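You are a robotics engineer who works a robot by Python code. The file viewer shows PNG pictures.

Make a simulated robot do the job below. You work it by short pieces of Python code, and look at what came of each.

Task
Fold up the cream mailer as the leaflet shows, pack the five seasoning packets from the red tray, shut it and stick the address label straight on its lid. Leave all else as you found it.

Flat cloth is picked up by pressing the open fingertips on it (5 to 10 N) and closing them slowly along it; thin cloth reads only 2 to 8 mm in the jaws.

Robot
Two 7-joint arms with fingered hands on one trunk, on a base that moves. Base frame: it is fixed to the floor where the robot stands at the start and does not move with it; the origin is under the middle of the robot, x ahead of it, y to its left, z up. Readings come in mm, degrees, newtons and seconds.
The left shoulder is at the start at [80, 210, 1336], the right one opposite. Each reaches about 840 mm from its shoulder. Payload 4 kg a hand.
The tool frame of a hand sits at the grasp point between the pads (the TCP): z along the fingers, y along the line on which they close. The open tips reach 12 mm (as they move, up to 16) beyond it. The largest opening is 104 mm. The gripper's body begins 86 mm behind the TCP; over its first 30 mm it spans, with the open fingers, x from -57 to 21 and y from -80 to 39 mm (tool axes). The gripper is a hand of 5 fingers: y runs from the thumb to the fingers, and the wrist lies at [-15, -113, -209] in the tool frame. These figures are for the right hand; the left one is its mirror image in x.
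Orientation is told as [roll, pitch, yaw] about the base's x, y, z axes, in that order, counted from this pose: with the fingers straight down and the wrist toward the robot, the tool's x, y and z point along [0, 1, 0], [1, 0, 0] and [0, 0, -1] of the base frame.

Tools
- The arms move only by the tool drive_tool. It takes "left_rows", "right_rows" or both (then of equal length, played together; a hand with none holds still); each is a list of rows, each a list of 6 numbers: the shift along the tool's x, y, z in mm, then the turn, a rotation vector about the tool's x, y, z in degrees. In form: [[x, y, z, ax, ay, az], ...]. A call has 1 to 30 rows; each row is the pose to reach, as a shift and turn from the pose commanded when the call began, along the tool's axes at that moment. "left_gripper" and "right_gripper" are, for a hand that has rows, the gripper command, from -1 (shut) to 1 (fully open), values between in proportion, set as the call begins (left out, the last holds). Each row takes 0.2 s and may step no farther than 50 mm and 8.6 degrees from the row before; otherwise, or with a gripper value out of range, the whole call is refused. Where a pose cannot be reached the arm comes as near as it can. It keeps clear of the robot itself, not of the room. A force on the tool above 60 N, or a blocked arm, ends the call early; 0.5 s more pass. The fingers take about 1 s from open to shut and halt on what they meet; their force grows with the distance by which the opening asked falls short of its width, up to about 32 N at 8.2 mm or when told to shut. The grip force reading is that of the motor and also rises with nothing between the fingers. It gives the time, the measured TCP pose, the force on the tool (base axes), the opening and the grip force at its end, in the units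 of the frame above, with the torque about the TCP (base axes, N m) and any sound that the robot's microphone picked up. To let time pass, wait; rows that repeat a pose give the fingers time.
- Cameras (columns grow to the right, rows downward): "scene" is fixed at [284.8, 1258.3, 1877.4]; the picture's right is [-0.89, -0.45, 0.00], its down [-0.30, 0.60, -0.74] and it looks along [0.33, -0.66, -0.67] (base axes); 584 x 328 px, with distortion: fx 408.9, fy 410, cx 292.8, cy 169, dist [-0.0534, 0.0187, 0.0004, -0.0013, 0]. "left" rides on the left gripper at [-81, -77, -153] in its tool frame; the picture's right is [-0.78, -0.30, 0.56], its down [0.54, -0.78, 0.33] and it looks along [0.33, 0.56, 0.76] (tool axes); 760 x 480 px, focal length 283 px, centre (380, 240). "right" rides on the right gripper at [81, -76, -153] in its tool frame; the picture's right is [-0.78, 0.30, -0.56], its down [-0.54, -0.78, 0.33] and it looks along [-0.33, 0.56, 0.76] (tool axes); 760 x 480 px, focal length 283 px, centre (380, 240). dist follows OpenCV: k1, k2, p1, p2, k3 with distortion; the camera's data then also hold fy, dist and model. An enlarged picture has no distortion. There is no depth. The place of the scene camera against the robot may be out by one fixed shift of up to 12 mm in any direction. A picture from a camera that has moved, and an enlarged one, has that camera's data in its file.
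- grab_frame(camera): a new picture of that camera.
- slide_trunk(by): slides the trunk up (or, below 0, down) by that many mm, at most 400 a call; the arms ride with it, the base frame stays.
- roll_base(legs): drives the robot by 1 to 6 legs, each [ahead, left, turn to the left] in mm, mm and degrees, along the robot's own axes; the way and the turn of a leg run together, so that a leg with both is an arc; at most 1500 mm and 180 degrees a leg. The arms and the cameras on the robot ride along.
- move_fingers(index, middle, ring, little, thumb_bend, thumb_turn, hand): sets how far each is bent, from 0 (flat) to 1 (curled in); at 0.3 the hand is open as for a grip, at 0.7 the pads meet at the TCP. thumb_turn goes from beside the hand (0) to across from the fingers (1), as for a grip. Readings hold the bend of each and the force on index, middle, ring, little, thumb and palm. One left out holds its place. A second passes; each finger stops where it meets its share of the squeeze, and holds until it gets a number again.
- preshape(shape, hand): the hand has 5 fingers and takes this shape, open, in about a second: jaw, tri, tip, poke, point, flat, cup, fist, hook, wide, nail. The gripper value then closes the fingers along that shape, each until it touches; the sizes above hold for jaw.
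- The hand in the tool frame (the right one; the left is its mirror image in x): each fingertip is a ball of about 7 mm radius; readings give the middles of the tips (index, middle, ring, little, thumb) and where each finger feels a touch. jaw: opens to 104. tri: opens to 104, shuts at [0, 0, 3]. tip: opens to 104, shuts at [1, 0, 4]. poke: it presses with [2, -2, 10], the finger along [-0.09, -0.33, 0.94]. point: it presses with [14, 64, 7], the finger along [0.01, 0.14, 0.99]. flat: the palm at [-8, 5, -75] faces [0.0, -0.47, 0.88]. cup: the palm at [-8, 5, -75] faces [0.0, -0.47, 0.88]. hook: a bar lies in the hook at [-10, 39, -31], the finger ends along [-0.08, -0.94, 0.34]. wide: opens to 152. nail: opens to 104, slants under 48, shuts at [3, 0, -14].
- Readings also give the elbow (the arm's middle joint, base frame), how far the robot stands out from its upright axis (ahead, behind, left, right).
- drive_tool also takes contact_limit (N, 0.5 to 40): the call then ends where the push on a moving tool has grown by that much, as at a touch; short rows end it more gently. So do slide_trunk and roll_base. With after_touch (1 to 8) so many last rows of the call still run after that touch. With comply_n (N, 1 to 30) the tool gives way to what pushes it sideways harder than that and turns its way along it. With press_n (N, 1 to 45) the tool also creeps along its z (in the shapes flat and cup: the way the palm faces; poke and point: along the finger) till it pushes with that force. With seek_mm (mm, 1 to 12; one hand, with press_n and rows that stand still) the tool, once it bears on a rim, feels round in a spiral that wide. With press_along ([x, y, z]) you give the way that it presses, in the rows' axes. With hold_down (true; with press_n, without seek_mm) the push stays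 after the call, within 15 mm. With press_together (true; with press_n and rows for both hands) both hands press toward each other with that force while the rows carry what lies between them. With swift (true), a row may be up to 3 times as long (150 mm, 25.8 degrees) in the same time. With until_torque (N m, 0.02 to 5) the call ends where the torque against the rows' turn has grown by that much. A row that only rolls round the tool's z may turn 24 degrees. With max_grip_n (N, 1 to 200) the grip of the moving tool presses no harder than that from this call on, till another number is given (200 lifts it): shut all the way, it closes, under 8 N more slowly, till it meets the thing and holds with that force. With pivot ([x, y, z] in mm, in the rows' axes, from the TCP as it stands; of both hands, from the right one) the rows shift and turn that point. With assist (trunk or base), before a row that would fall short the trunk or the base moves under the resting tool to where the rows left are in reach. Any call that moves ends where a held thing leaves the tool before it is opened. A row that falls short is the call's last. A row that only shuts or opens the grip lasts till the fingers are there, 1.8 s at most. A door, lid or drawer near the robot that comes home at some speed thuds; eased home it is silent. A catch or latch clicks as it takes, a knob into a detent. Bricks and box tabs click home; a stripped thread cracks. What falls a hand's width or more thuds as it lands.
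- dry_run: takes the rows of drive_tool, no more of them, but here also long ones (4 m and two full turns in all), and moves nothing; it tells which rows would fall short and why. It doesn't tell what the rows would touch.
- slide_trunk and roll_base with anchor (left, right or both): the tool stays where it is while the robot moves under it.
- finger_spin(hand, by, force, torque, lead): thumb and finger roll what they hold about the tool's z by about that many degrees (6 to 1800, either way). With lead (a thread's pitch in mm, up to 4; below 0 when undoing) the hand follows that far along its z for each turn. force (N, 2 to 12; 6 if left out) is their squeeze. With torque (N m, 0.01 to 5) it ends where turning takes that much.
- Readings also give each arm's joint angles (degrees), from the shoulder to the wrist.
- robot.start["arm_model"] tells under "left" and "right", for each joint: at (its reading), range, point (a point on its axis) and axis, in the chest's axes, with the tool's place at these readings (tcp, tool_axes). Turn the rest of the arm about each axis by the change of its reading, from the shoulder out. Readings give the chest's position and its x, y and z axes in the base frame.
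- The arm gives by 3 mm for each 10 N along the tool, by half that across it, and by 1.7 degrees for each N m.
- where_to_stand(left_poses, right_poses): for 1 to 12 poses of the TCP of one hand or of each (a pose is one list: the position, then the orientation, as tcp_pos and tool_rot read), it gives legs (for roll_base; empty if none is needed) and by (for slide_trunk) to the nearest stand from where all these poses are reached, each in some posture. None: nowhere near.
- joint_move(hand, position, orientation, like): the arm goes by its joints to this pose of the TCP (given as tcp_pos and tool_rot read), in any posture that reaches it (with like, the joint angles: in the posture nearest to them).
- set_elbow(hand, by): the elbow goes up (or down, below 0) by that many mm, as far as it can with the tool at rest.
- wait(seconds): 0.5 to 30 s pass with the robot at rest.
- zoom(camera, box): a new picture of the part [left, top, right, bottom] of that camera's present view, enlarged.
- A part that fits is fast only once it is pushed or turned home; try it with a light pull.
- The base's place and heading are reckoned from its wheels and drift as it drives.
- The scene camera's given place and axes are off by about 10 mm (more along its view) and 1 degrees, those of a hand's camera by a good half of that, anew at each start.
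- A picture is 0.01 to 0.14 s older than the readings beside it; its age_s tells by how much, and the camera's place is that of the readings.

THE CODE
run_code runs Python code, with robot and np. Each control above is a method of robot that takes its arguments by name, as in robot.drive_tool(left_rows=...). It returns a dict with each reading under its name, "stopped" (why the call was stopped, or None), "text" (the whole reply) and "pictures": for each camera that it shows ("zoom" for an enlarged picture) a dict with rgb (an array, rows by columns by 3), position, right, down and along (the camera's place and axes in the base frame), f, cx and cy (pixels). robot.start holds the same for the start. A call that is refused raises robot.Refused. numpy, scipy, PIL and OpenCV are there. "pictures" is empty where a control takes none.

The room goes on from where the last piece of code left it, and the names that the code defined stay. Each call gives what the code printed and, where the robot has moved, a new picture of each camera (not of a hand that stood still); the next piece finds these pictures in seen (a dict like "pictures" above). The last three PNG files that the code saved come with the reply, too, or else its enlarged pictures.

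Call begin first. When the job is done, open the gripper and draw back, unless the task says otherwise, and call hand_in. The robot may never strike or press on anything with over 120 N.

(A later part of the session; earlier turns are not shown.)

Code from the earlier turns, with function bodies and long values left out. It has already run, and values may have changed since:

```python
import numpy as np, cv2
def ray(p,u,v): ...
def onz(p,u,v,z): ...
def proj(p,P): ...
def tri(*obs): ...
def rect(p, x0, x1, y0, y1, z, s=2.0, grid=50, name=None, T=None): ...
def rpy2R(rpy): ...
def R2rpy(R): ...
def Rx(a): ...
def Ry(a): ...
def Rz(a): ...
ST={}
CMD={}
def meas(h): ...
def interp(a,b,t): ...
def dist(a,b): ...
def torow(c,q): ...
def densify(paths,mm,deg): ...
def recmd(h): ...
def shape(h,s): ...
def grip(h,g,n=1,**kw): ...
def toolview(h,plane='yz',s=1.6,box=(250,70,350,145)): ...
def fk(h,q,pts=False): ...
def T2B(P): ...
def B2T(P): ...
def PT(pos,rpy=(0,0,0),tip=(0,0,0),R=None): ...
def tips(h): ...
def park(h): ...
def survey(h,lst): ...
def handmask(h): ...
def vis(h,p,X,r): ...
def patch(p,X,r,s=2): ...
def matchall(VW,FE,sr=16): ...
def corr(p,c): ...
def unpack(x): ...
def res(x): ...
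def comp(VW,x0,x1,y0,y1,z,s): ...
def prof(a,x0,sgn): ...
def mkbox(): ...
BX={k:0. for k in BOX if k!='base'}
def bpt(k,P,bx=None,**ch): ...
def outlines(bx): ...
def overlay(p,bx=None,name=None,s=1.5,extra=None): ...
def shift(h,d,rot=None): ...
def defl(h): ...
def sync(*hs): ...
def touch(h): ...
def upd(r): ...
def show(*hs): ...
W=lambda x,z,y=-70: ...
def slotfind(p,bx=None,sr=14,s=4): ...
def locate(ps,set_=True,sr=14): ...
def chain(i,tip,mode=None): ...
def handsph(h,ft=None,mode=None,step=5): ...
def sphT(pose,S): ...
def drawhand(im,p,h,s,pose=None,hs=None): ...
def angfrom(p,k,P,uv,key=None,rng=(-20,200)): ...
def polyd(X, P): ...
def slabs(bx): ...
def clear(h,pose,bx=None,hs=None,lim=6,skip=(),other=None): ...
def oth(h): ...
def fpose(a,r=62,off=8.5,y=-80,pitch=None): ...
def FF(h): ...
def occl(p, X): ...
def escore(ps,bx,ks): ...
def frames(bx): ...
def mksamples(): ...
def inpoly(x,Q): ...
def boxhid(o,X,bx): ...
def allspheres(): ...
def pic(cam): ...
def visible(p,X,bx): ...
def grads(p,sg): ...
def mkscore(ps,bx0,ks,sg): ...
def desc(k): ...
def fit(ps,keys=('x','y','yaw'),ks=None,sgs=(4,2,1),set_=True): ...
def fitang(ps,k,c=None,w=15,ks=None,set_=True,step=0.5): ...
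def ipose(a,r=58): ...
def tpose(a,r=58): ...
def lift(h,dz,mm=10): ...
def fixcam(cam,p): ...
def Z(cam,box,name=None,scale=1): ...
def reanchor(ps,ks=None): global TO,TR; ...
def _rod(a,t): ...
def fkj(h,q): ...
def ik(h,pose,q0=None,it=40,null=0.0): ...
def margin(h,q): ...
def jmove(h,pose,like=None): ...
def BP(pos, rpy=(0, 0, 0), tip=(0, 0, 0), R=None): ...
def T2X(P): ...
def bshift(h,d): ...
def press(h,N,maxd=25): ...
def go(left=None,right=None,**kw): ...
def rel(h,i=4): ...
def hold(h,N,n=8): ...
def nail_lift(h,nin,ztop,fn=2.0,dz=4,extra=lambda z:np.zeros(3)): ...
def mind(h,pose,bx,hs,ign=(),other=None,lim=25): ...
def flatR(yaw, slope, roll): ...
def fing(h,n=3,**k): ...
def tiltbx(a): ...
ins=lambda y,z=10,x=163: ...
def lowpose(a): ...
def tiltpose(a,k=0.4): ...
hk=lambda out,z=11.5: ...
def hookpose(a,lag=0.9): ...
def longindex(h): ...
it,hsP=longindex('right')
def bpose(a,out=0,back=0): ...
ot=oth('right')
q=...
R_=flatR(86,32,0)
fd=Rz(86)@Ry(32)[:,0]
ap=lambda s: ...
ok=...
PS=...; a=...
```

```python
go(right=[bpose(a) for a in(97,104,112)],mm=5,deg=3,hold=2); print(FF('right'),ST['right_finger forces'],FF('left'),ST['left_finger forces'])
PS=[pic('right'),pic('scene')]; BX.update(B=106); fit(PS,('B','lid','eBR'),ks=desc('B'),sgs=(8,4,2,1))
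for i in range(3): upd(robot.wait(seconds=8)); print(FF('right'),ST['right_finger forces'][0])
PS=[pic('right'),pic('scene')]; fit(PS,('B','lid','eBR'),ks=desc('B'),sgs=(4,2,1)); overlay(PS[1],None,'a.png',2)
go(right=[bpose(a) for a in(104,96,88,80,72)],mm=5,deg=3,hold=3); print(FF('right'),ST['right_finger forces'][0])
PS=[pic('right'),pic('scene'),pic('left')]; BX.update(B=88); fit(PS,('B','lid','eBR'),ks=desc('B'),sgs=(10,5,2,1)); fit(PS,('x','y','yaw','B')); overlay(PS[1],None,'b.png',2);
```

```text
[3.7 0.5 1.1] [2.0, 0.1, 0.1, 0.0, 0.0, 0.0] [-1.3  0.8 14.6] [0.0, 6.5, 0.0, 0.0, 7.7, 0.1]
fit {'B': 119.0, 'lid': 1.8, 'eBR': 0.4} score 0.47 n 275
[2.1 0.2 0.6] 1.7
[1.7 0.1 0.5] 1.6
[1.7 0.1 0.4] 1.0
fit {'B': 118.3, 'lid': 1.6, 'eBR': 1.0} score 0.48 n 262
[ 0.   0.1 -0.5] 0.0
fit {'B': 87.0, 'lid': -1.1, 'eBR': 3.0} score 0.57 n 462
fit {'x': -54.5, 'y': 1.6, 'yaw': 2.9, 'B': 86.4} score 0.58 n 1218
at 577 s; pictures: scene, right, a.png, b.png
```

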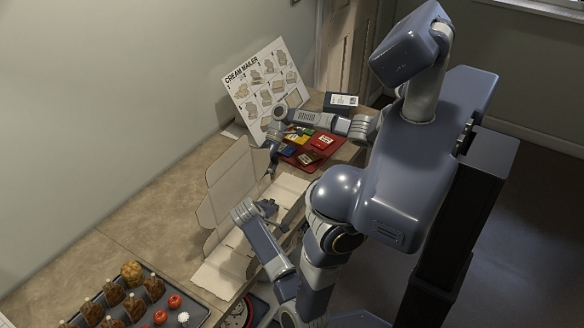

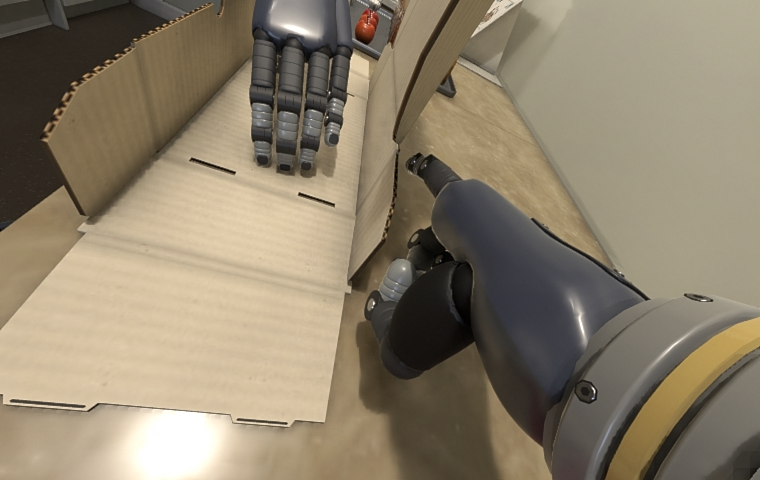

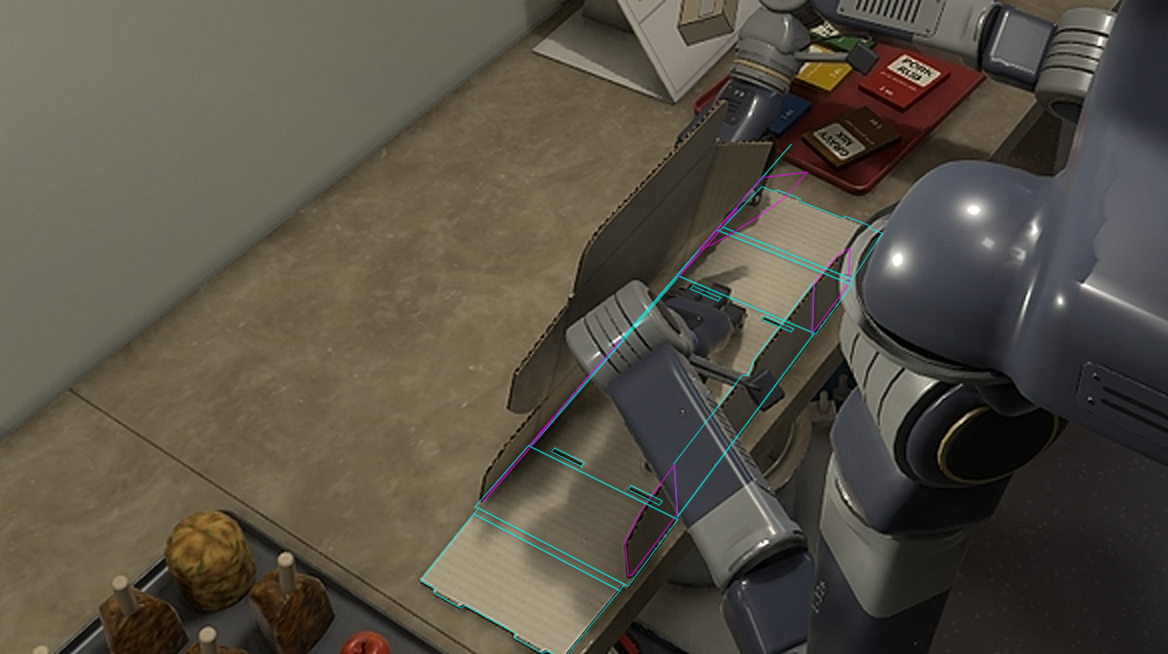

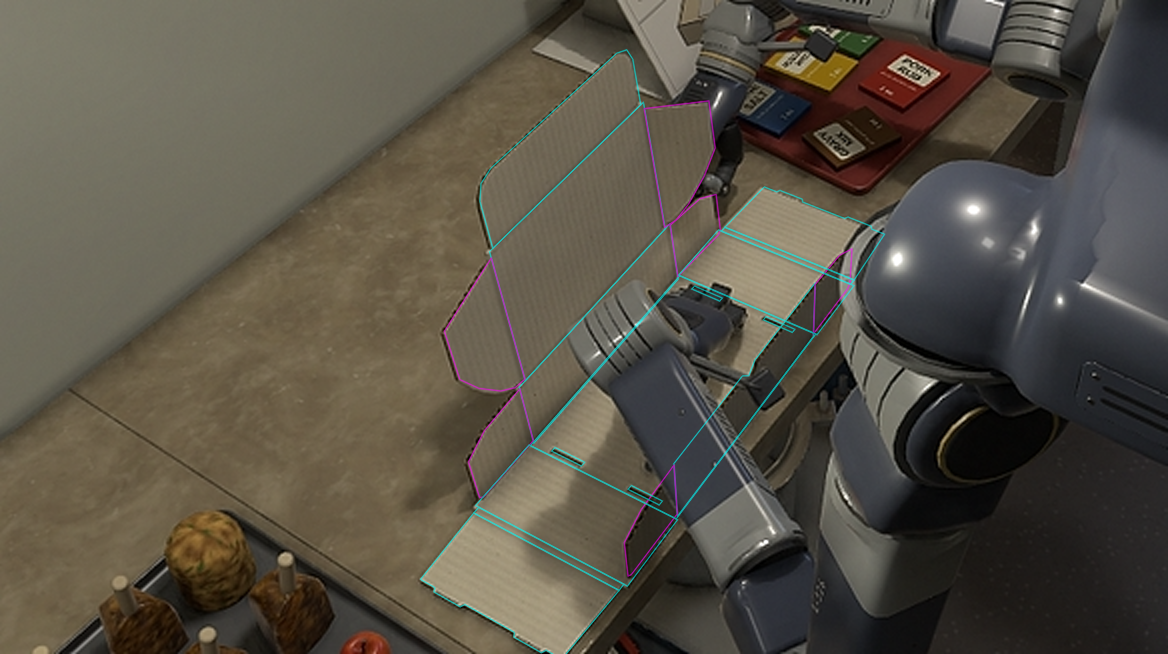

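```python
def holdpose(h,x,y,z=9.,yaw=80,lean=-5):
    s=1 if h=='left' else -1; ft=np.array(ST[h+'_fingertips']); mid=(ft[1]+ft[4])/2
    return BP([x,y,z],R=Ry(lean)@rpy2R([0,0,-yaw*s]),tip=mid)
recmd('left'); lift('left',40,10); go(left=bshift('left',[0,10,35]),mm=15); shape('left','jaw'); upd(robot.wait(seconds=.5)); sync('left')
hl=holdpose('left',-12,42); print(clear('left',hl,dict(BX,eFR=120,eBR=120),lim=12))
go(left=[holdpose('left',-12,42,60),holdpose('left',-12,42,15)],mm=15,hold=1); hold('left',13,12)
def earpose(h,k,a,it,r=50,z=32,off=8.5,slope=35,head=88):
    s=1 if h=='left' else -1; sx=1 if k[1]=='B' else -1; hy=111.5 if sx>0 else 112.5
    tp=bpt(k,[sx*(74+z),s*(hy+r),-off],**{k:a})
    return PT(tp,R=Rz(BX['yaw'])@flatR(-s*head,slope,0),tip=it)
ot=oth('right'); q=None
for k in('eBR','eFR'):
    for a in(-10,5,30,60,90,120):
        p=earpose('right',k,a,it); q,e=ik('right',p,q); print(k,a,q.round(),e,clear('right',p,dict(BX,**{k:max(a,BX[k])}),hsP,lim=5,other=ot))
```

```text
{('md2', 'base'): 0.3, ('th2', 'base'): 0.7, ('rg2', 'base'): 5.7, ('ix2', 'base'): 0.1, ('th2', 'SL'): 10.6, ('md2', 'table'): 1.8, ('th2', 'table'): 2.2, ('rg2', 'table'): 7.2, ('ix2', 'table'): 1.6}
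hold left [-1.4  2.4 11. ] [0.0, 9.9, 0.0, 0.0, 2.8, 0.1]
eBR -10 [ 36.  52. -57.  48.  79. -85. -92.] 0.0 {}
eBR 5 [ 39.  50. -58.  53.  78. -86. -91.] 0.0 {('ix2', 'eBR'): -0.4, ('ix1', 'eBR'): -0.5}
eBR 30 [ 44.  47. -60.  60.  76. -87. -89.] 0.0 {('ix2', 'eBR'): 0.0}
eBR 60 [ 47.  43. -62.  68.  74. -88. -85.] 0.0 {('ix2', 'eBR'): 0.0}
eBR 90 [ 48.  40. -63.  72.  72. -87. -81.] 0.0 {('ix2', 'eBR'): 0.0}
eBR 120 [ 45.  40. -63.  73.  71. -85. -78.] 0.0 {('ix2', 'eBR'): -0.0}
eFR -10 [  82.   24.  -75.   94.   61. -101.  -89.] 0.0 {}
eFR 5 [  77.   27.  -72.   91.   63. -100.  -88.] 0.0 {('ix2', 'eFR'): 0.0, ('ix1', 'eFR'): 0.2}
eFR 30 [ 71.  30. -70.  87.  66. -97. -86.] 0.0 {('ix2', 'eFR'): -0.0}
eFR 60 [ 64.  32. -68.  84.  67. -94. -84.] 0.0 {('ix2', 'eFR'): 0.0}
eFR 90 [ 60.  32. -68.  84.  67. -91. -81.] 0.0 {('ix2', 'eFR'): -0.0}
eFR 120 [ 58.  31. -69.  86.  65. -90. -77.] 0.0 {('ix2', 'eFR'): -0.0}
at 587 s; pictures: scene, left
```

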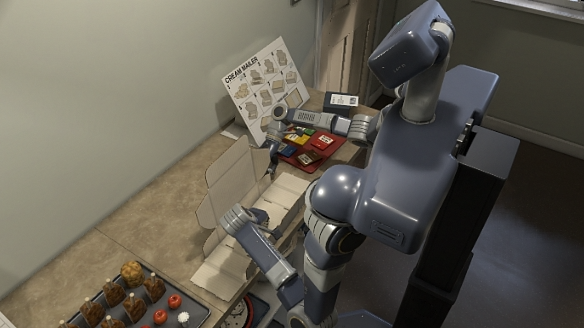

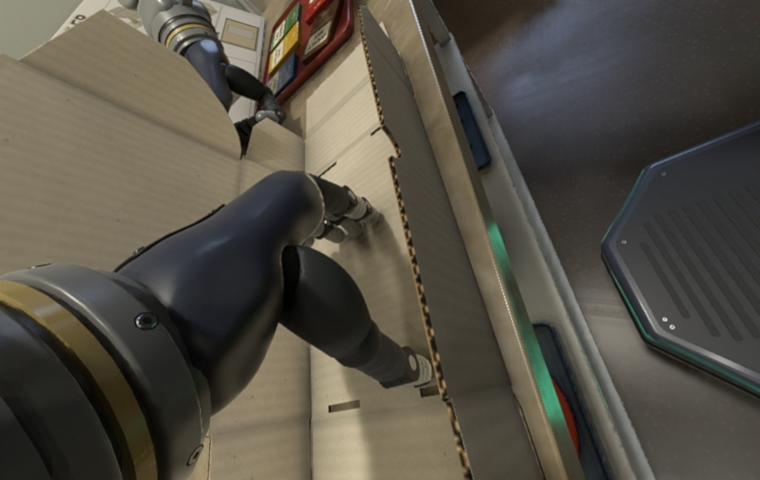

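```python
go(right=earpose('right','eBR',-14,it),mm=12,hold=1)
go(right=[earpose('right','eBR',a,it) for a in range(0,61,10)],mm=8,hold=2); print(FF('right'),ST['right_finger forces'][0])
go(right=[earpose('right','eBR',a,it) for a in list(range(70,121,10))+[124]],mm=8,hold=2); print(FF('right'),ST['right_finger forces'][0])
upd(robot.wait(seconds=4)); print(FF('right'),ST['right_finger forces'][0])
PS=[pic('right'),pic('scene'),pic('left')]; fitang(PS,'eBR',118); overlay(PS[0],None,'a.png')
go(right=[earpose('right','eBR',a,it) for a in range(110,59,-10)],mm=8,hold=2)
PS=[pic('right'),pic('scene'),pic('left')]; fitang(PS,'eBR',90,w=20); fit(PS,('x','y','yaw','B','eBR')); overlay(PS[0],None,'b.png');
```

```text
[ 0.2 -1.2 -0.3] 1.0
[-0.8 -0.2  0.7] 0.5
[-2.   0.7  1.1] 2.0
fit eBR 126.5 score 0.17 med 0.07 n 116
fit eBR 110.0 score 0.05 med -0.00 n 123
fit {'x': -49.5, 'y': 2.4, 'yaw': 5.3, 'B': 63.2, 'eBR': 120.7} score 0.56 n 1273
at 608 s; pictures: scene, right, a.png, b.png
```

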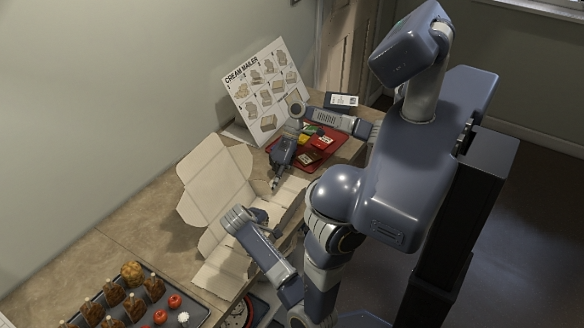

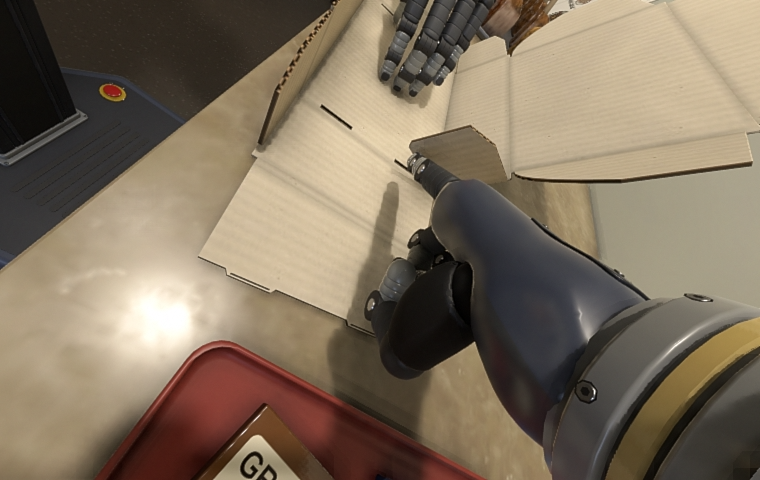

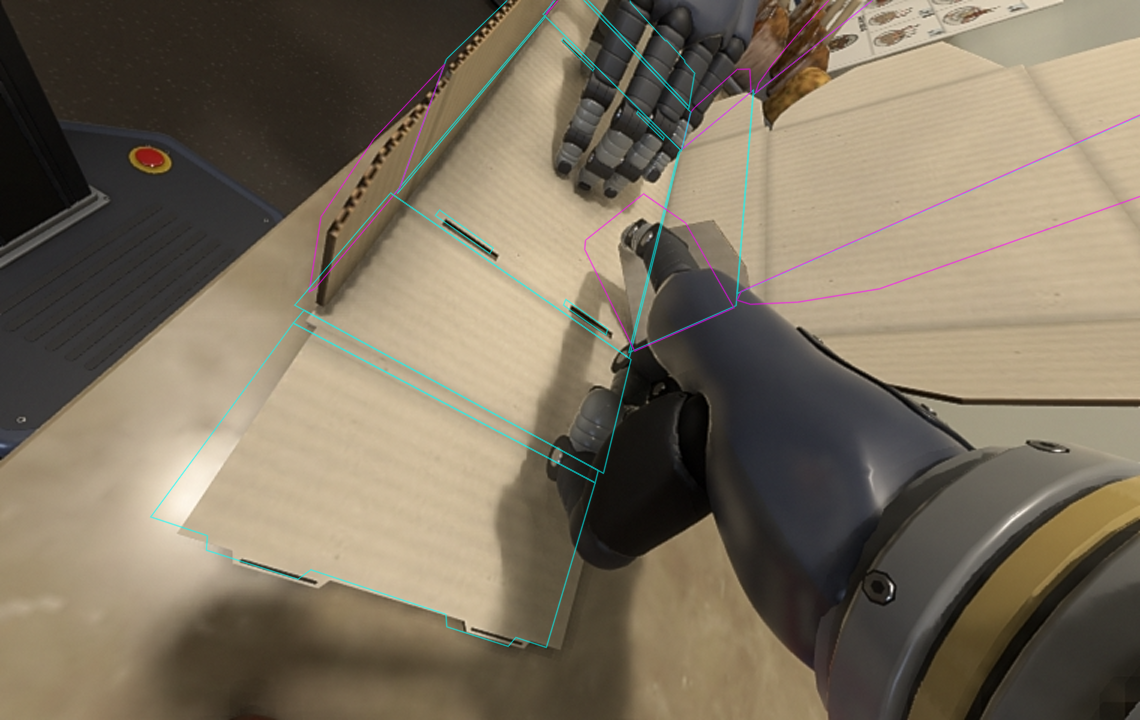

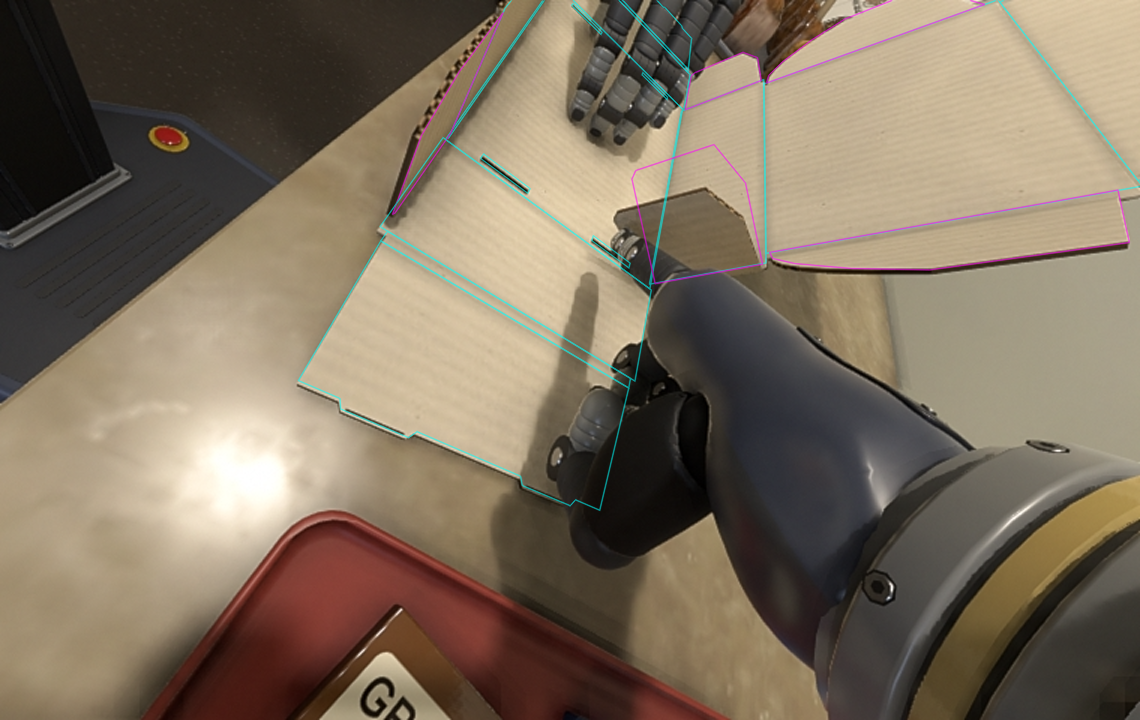

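```python
go(right=bshift('right',[-10,-25,10]),mm=10,hold=2); show()
PS=[pic('right'),pic('scene'),pic('left')]; fitang(PS,'eBR',90,w=30); fit(PS,('x','y','yaw','B','eBR','lid')); fitang(PS,'F'); overlay(PS[2],None,'a.png'); overlay(PS[1],None,'b.png',2)
c=proj(PS[0],T2B(bpt('eBR',[100,-140,0])))[0]; Z('right',[c[0]-110,c[1]-70,c[0]+110,c[1]+70],'c.png',1.3);
```

```text
left tcp [-72.7  41.   10.7] rpy [  5.3  -0.7 -76.4] F [ 2.3  0.9 13.8] ff [0.0, 7.2, 0.1, 0.0, 5.7, 0.1] w 91.4 
    tips [[-64.4, -16.5, 8.2], [-47.1, -12.7, 8.1], [-32.7, -11.2, 13.6], [-19.1, -3.7, 34.1], [-85.8, 95.4, 9.6]] q [ 60.  12. -74. 101.  41. -80. -60.]
    touch 1 T [-50.7 -17.4   1.3] rel tip(tool) [-5.3  3.6  6.4]
    touch 4 T [-89.5 100.8   1.3] rel tip(tool) [-3.1 -6.2  8. ]
right tcp [  -3.8 -261.4   22.9] rpy [-0.1 -0.2 91.3] F [-0.1  0.2  0.3] ff [0.0, 0.0, 0.0, 0.1, 0.1, 0.0] w 87.1 
    tips [[-18.7, -163.5, 49.2], [5.0, -265.1, 69.8], [21.5, -268.0, 78.5], [33.3, -268.9, 85.0], [-9.5, -264.6, 63.9]] q [ 52.  44. -63.  70.  75. -90. -86.]
fit eBR 79.0 score 0.52 med 0.11 n 116
fit {'x': -49.6, 'y': 2.3, 'yaw': 5.2, 'B': 63.1, 'eBR': 78.8, 'lid': -0.8} score 0.59 n 1306
fit F 89.0 score 0.55 med 0.28 n 259
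at 615 s; pictures: scene, right, a.png, b.png, c.png
```

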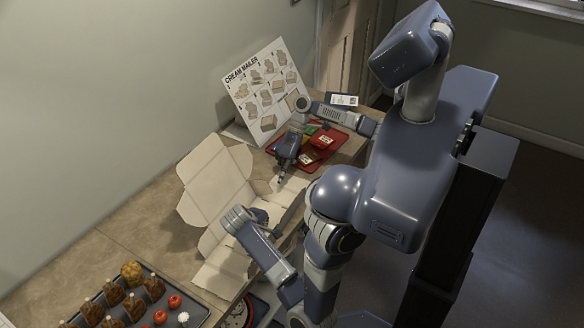

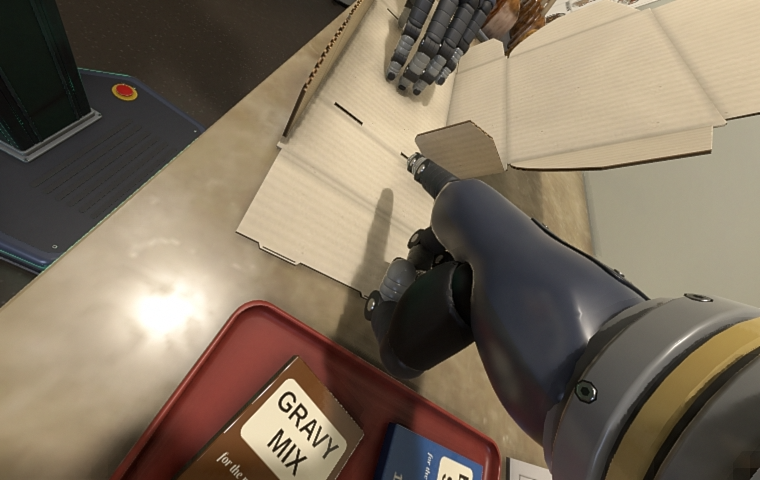

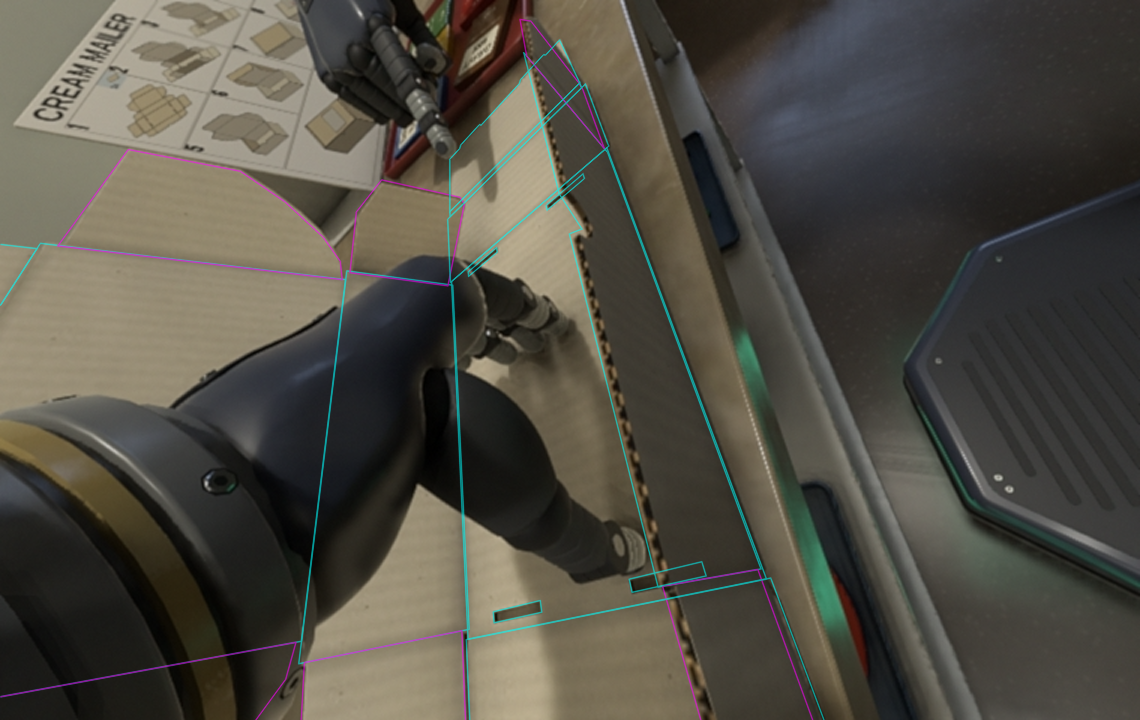

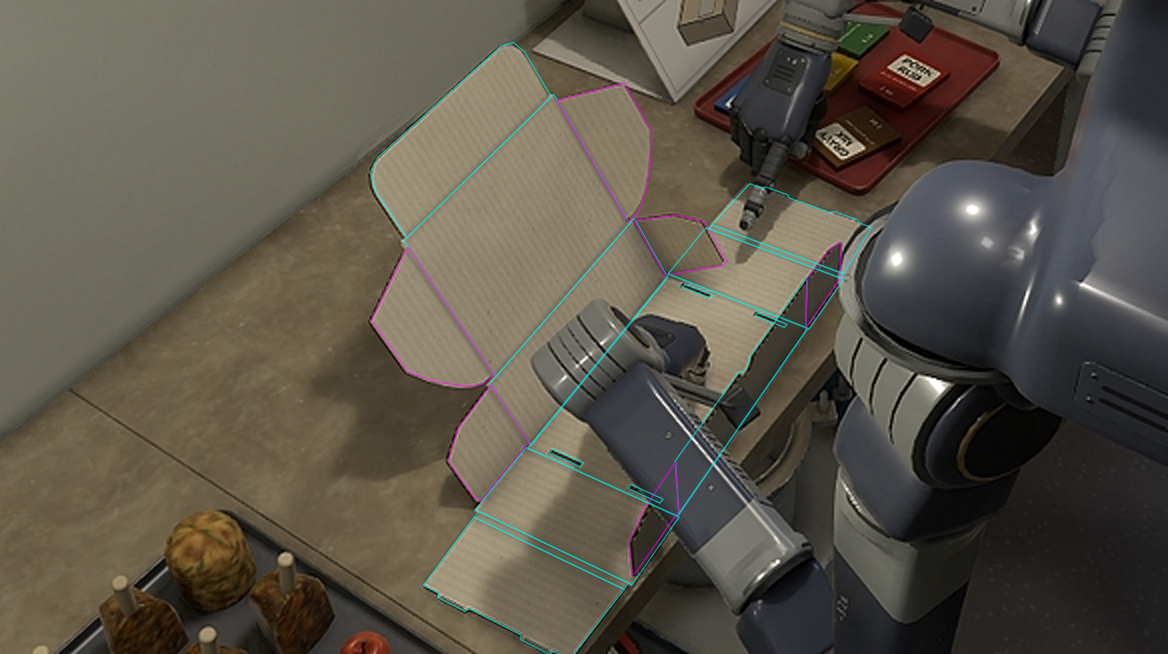

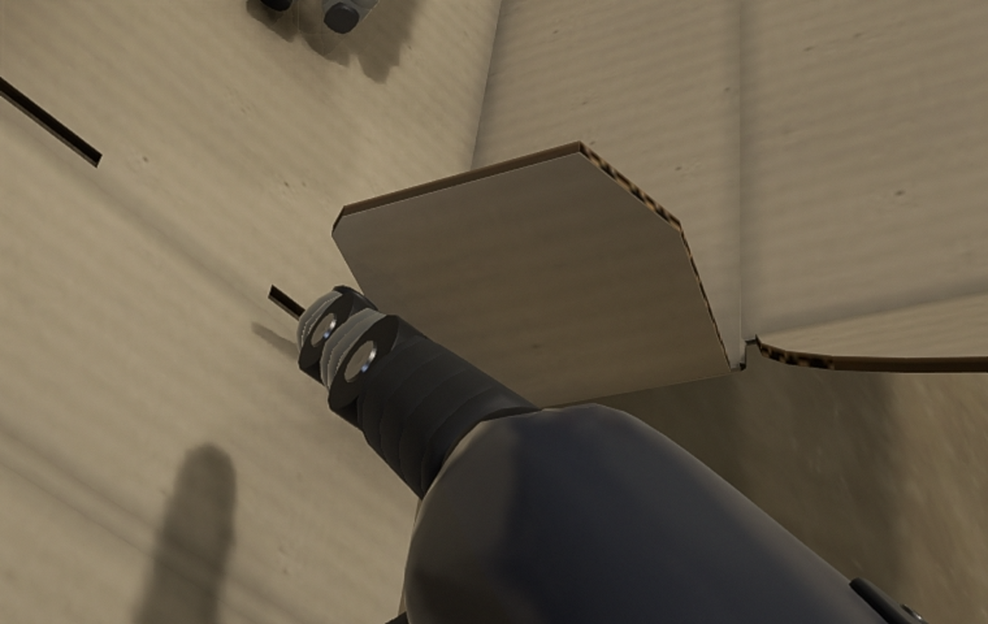

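```python
def checkpath(h,poses,bx=None,hs=None,lim=3,ign=(),mm=12,other=True,pr=True):
    P=densify({h:poses},mm,5)[h]; hs=hs or handsph(h); ot=oth(h) if other is True else other; worst={}; q=None; emax=0
    for i,p in enumerate(P):
        for k,v in clear(h,p,bx,hs,lim=lim,other=ot).items():
            if not any((a in('*',k[0]) and b in('*',k[1])) for a,b in ign) and v<worst.get(k,(99,))[0]: worst[k]=(v,i)
        q,e=ik(h,p,q); emax=max(emax,e)
    m=min([v[0] for v in worst.values()],default=lim)
    if pr: print('path',h,len(P),'min',m,worst,'ikerr',emax,'q',q.round())
    return m if emax<2 else -99
R_=flatR(86,26,10)
path=[BP([60,-205,62],R=R_,tip=it),BP([118,-190,55],R=R_,tip=it),bpose(52,30),bpose(52)]
if checkpath('right',path)>0:
    go(right=path,mm=15,hold=1)
    for a in(70,80,90,96):
        go(right=[bpose(a-5),bpose(a)],mm=5,deg=3,hold=2); print(a,FF('right'),ST['right_finger forces'][0])
    PS=[pic('right'),pic('scene'),pic('left')]; BX.update(B=92); fit(PS,('B','eBR'),ks=desc('B'),sgs=(6,3,1)); overlay(PS[1],None,'a.png',2)
    upd(robot.wait(seconds=15)); print(FF('right'),ST['right_finger forces'][0])
    go(right=[bpose(a) for a in(88,80,72,64)],mm=4,deg=3,hold=3); print(FF('right'),ST['right_finger forces'][0])
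    PS=[pic('right'),pic('scene'),pic('left')]; BX.update(B=82); fit(PS,('B','eBR'),ks=desc('B'),sgs=(10,5,2,1)); fit(PS,('x','y','yaw','B','eBR')); overlay(PS[1],None,'b.png',2)
```

```text
path right 19 min 3 {} ikerr 0.3 q [ 25.  54. -53.  34.  89. -83. -87.]
70 [ 0.8  0.3 -0.3] 0.2
80 [1.2 0.1 0.3] 0.9
90 [ 1.4  0.2 -0.3] 0.4
96 [ 1.  -0.3 -0. ] 1.5
fit {'B': 94.3, 'eBR': 78.6} score 0.40 n 487
[1.5 0.1 0.1] 1.1
[0.  0.2 0.1] 0.0
fit {'B': 76.5, 'eBR': 76.0} score 0.34 n 489
fit {'x': -54.3, 'y': -1.8, 'yaw': 3.0, 'B': 73.1, 'eBR': 77.8} score 0.52 n 1388
at 650 s; pictures: scene, right, a.png, b.png
```

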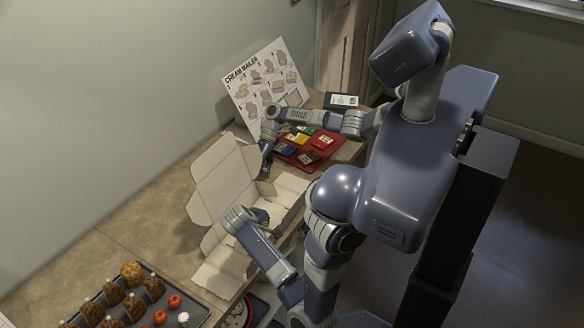

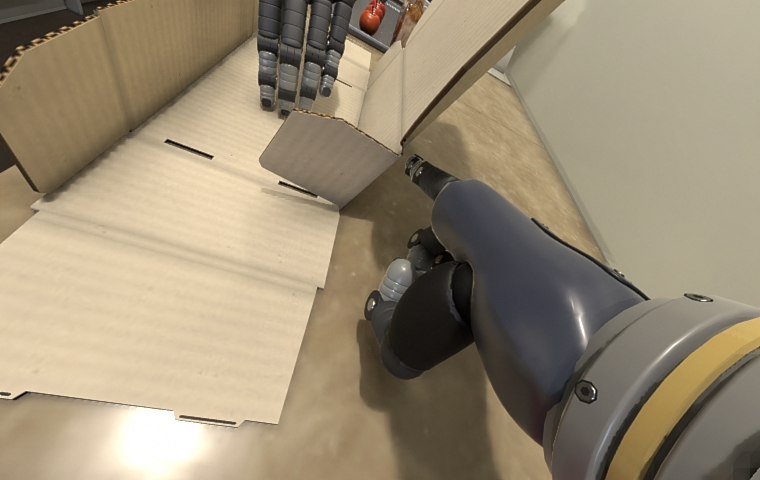

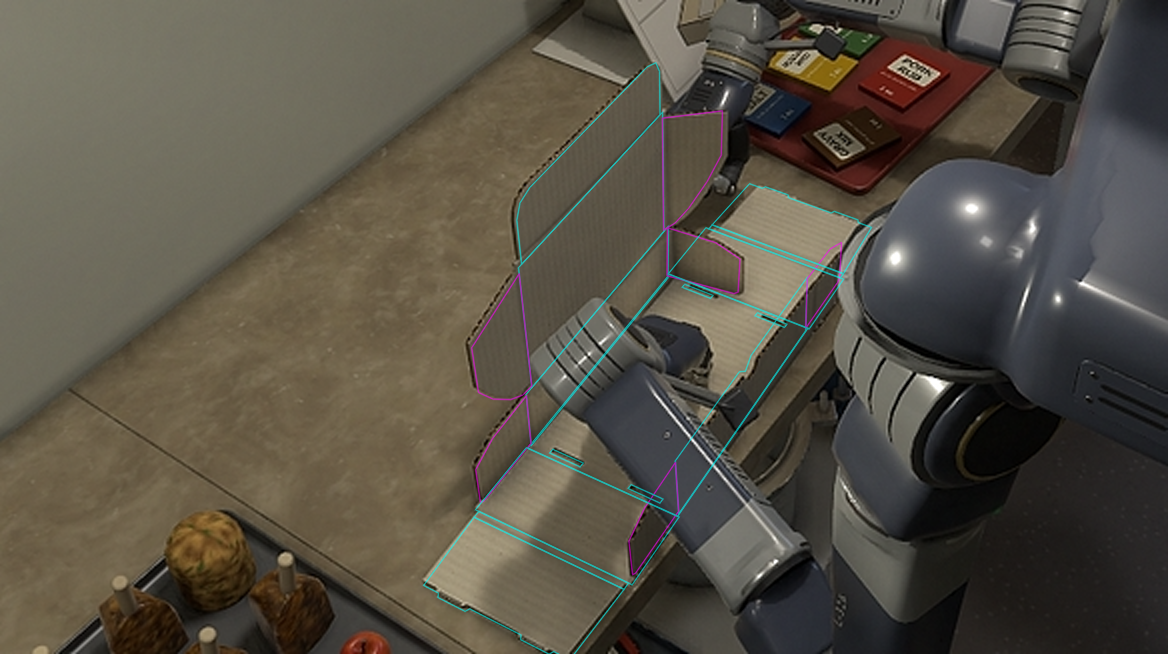

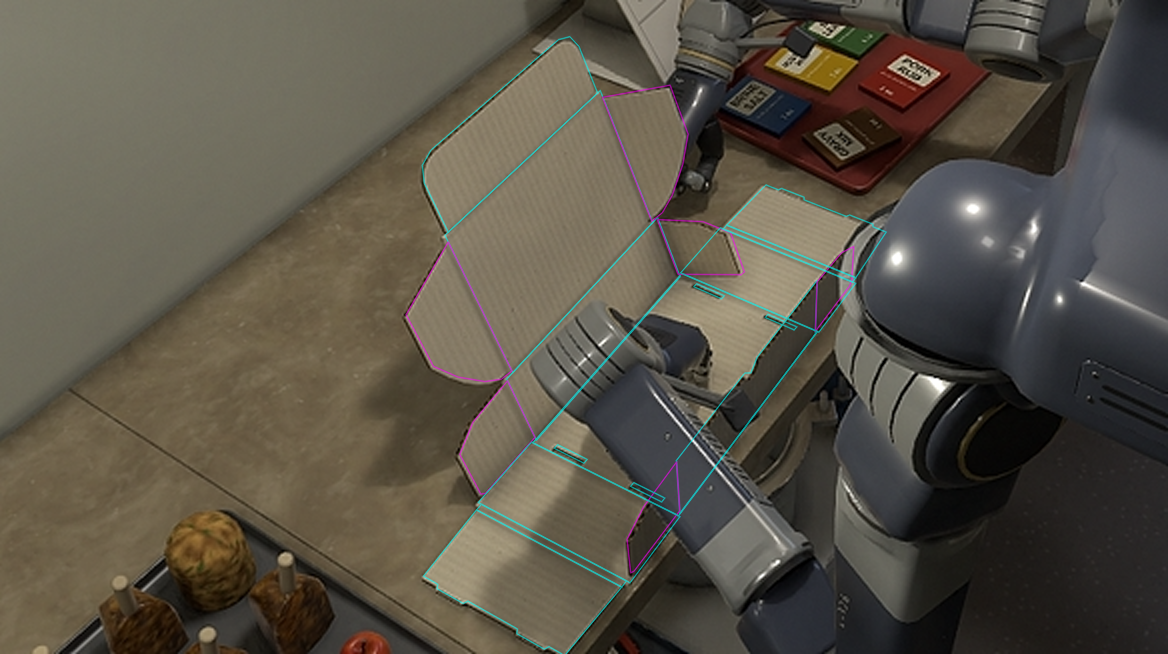

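```python
go(right=[bpose(58,50),BP([118,-195,62],R=R_,tip=it),BP([40,-215,95],R=flatR(75,35,0),tip=it)],mm=15)
recmd('left'); lift('left',40,10); go(left=bshift('left',[0,5,35]),mm=15); shape('left','wide'); upd(robot.wait(seconds=.5)); sync('left')
def holdpose(h,x,y,z=9.,yaw=82,lean=-4):
    s=1 if h=='left' else -1; ft=np.array(ST[h+'_fingertips']); mid=(ft[0]+ft[4])/2
    return BP([x,y,z],R=Ry(lean)@rpy2R([0,0,-yaw*s]),tip=mid)
def takehold(h,x,y,N=14,**k):
    go(**{h:[holdpose(h,x,y,60,**k),holdpose(h,x,y,14,**k)]},mm=15,hold=1)
    go(**{h:[CMD[h]]*10},press_n=N); go(**{h:CMD[h]},hold=2); print('hold',h,FF(h),ST[h+'_finger forces'])
print(clear('left',holdpose('left',-24,42),dict(BX,B=108),lim=8))
takehold('left',-24,42)
PS=[pic('right'),pic('scene'),pic('left')]; fit(PS,('x','y','yaw','B','eBR'))
ot=oth('right')
def search(h,tp,bx,hs,tip,ign,heads,slopes,rolls,n=4,other=None):
    out=[]
    for yaw in heads:
        for sl in slopes:
            for ro in rolls:
                pose=PT(tp,R=Rz(BX['yaw'])@flatR(yaw,sl,ro),tip=tip)
                m,k=mind(h,pose,bx,hs,ign=ign,other=other,lim=15)
                if m<0: continue
                q,e=ik(h,pose,it=25)
                if e<1: out.append((min(m,12)+min(margin(h,q),30)/10,m,yaw,sl,ro,k,round(margin(h,q))))
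    out.sort(key=lambda o:-o[0]); return [o[1:] for o in out[:n]]
for a in(85,60,30,0,-15):
    print(a,search('right',bpt('eBR',[74+30,-111.5-48,7.5],eBR=a),dict(BX,eBR=a),hsP,it,[('ix2','eBR')],(20,40,60,80),(35,50,65),(-20,0,20),6,ot))
```

```text
sync left [1.7 1. ]
{('md2', 'base'): 0.4, ('th2', 'base'): 4.2, ('rg2', 'base'): 6.1, ('ix2', 'base'): 0.3, ('wrist', 'lid'): 7.9, ('th2', 'SL'): 0.7, ('wrist', 'DL'): 1.1, ('md2', 'table'): 1.9, ('th2', 'table'): 2.2, ('rg2', 'table'): 7.6, ('ix2', 'table'): 1.8}
  !off left [4.6 0.5]
hold left [-1.4  0.7 14.5] [0.3, 6.3, 0.0, 0.0, 8.3, 0.0]
fit {'x': -54.2, 'y': 0.3, 'yaw': 3.0, 'B': 73.5, 'eBR': 80.4} score 0.59 n 1230
85 []
60 [(3.9, 20, 50, -20, ('ix1', 'eBR'), 23), (3.4, 20, 50, 0, ('ix1', 'eBR'), 22), (3.6, 20, 65, -20, ('ix1', 'eBR'), 10), (3.0, 20, 65, 0, ('ix1', 'eBR'), 10), (2.5, 20, 65, 20, ('ix1', 'eBR'), 10), (0.9, 20, 50, 20, ('th2', 'eFR'), 22)]
30 [(13.0, 20, 35, -20, ('ix1', 'eBR'), 33), (11.4, 20, 50, -20, ('ix1', 'eBR'), 25), (11.0, 20, 50, 0, ('ix1', 'eBR'), 24), (9.1, 20, 50, 20, ('th2', 'eFR'), 24), (7.8, 40, 50, -20, ('ix1', 'eBR'), 30), (9.1, 20, 65, -20, ('ix1', 'eBR'), 13)]
0 [(15, 20, 35, -20, None, 38), (15, 40, 35, 0, None, 32), (15.0, 40, 35, 20, ('ix1', 'eBR'), 33), (13.6, 40, 50, -20, ('ix1', 'eBR'), 33), (15, 40, 35, -20, None, 30), (13.3, 40, 50, 0, ('ix1', 'eBR'), 30)]
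-15 [(15, 40, 35, -20, None, 35), (15, 40, 35, 0, None, 36), (15, 40, 35, 20, None, 37), (15, 40, 50, -20, None, 35), (15, 40, 50, 0, None, 31), (14.7, 60, 35, -20, ('ix1', 'eBR'), 44)]
at 666 s; pictures: scene, right, left, 618_zoom.png
```

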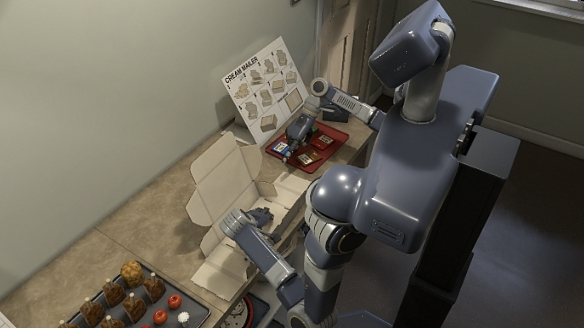

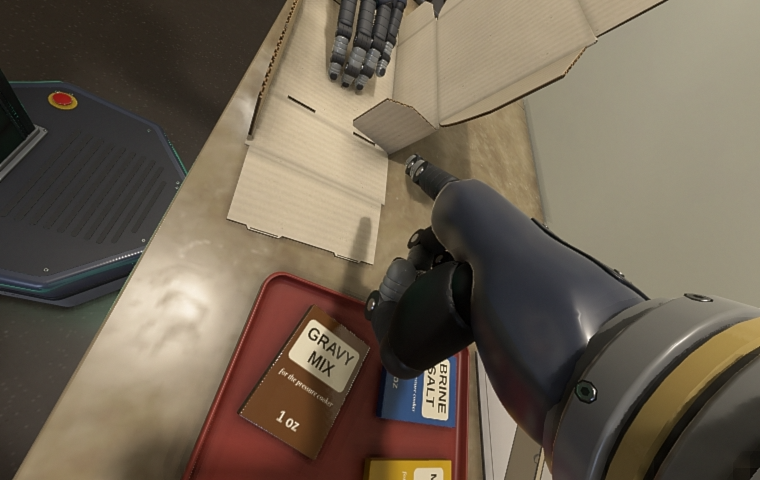

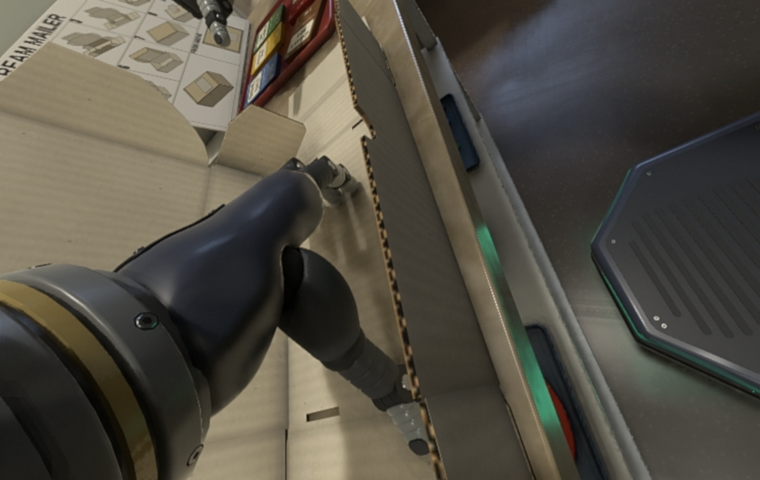

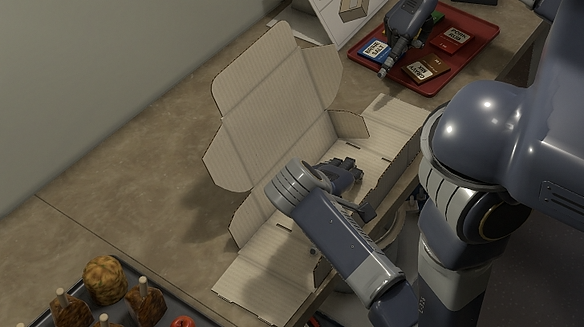

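```python
def unf(a,off=7.5,dz=0):
    return PT(bpt('eBR',[74+36,-111.5-50,off],eBR=a)+[0,0,dz],R=Rz(BX['yaw'])@flatR(np.interp(a,[0,60],[35,15]),np.interp(a,[0,60],[40,48]),-20),tip=it)
path=[unf(82,20,70),unf(82,20,0)]
m=checkpath('right',path)
for a in(80,60,40,20,0,-15): print(a,clear('right',unf(a),dict(BX,eBR=a),hsP,lim=3,other=ot),ik('right',unf(a)))
if m>0:
    go(right=path,mm=15,hold=1)
    go(right=[unf(a) for a in(80,70,60,50,40,30,20,10,0,-8,-14)],mm=8,hold=2); print(FF('right'),ST['right_finger forces'][0])
    PS=[pic('right'),pic('scene'),pic('left')]; BX.update(eBR=-5,B=68); fit(PS,('B','eBR'),ks=desc('B'),sgs=(10,5,2,1)); overlay(PS[1],None,'a.png',2)
    go(right=[unf(a) for a in(0,15,30)]+[unf(35,20,40)],mm=8,hold=2)
    PS=[pic('right'),pic('scene'),pic('left')]; BX.update(eBR=10,B=70); fit(PS,('B','eBR'),ks=desc('B'),sgs=(10,5,2,1)); fit(PS,('x','y','yaw','B','eBR')); overlay(PS[1],None,'b.png',2)
```

```text
path right 21 min 3 {} ikerr 0 q [ 57.  23. -91. 115.  10. -93.   4.]
80 {('ix2', 'eBR'): -0.8, ('ix1', 'eBR'): -1.1} (array([ 61. ,  14.6, -85.6, 115.7,   4.8, -92.8,  -7.5]), 0.2)
60 {('ix2', 'eBR'): 0.5} (array([ 65.5,  14.9, -86.3, 115.6,   6.6, -91.9, -10.8]), 0.1)
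40 {('ix2', 'eBR'): 0.5} (array([ 75.2,  13.7, -87.2, 113.8,  12.2, -85.7, -25.2]), 0.0)
20 {('ix2', 'eBR'): 0.5} (array([ 75.9,  16.2, -82.8, 109.4,  20.9, -80. , -36.2]), 0.0)
0 {('ix2', 'eBR'): 0.5} (array([ 72.2,  20.6, -77.3, 103.1,  30.6, -74.6, -45.3]), 0.0)
-15 {('ix2', 'eBR'): 0.5} (array([ 68. ,  23.1, -75.3, 100.1,  31.9, -72.7, -43.7]), 0.0)
[-0.2 -0.1  0.2] 0.5
fit {'B': 65.1, 'eBR': -5.2} score 0.61 n 429
fit {'B': 65.0, 'eBR': 7.0} score 0.62 n 452
fit {'x': -53.6, 'y': -0.3, 'yaw': 3.1, 'B': 65.1, 'eBR': 7.8} score 0.61 n 1204
at 678 s; pictures: scene, right, a.png, b.png
```

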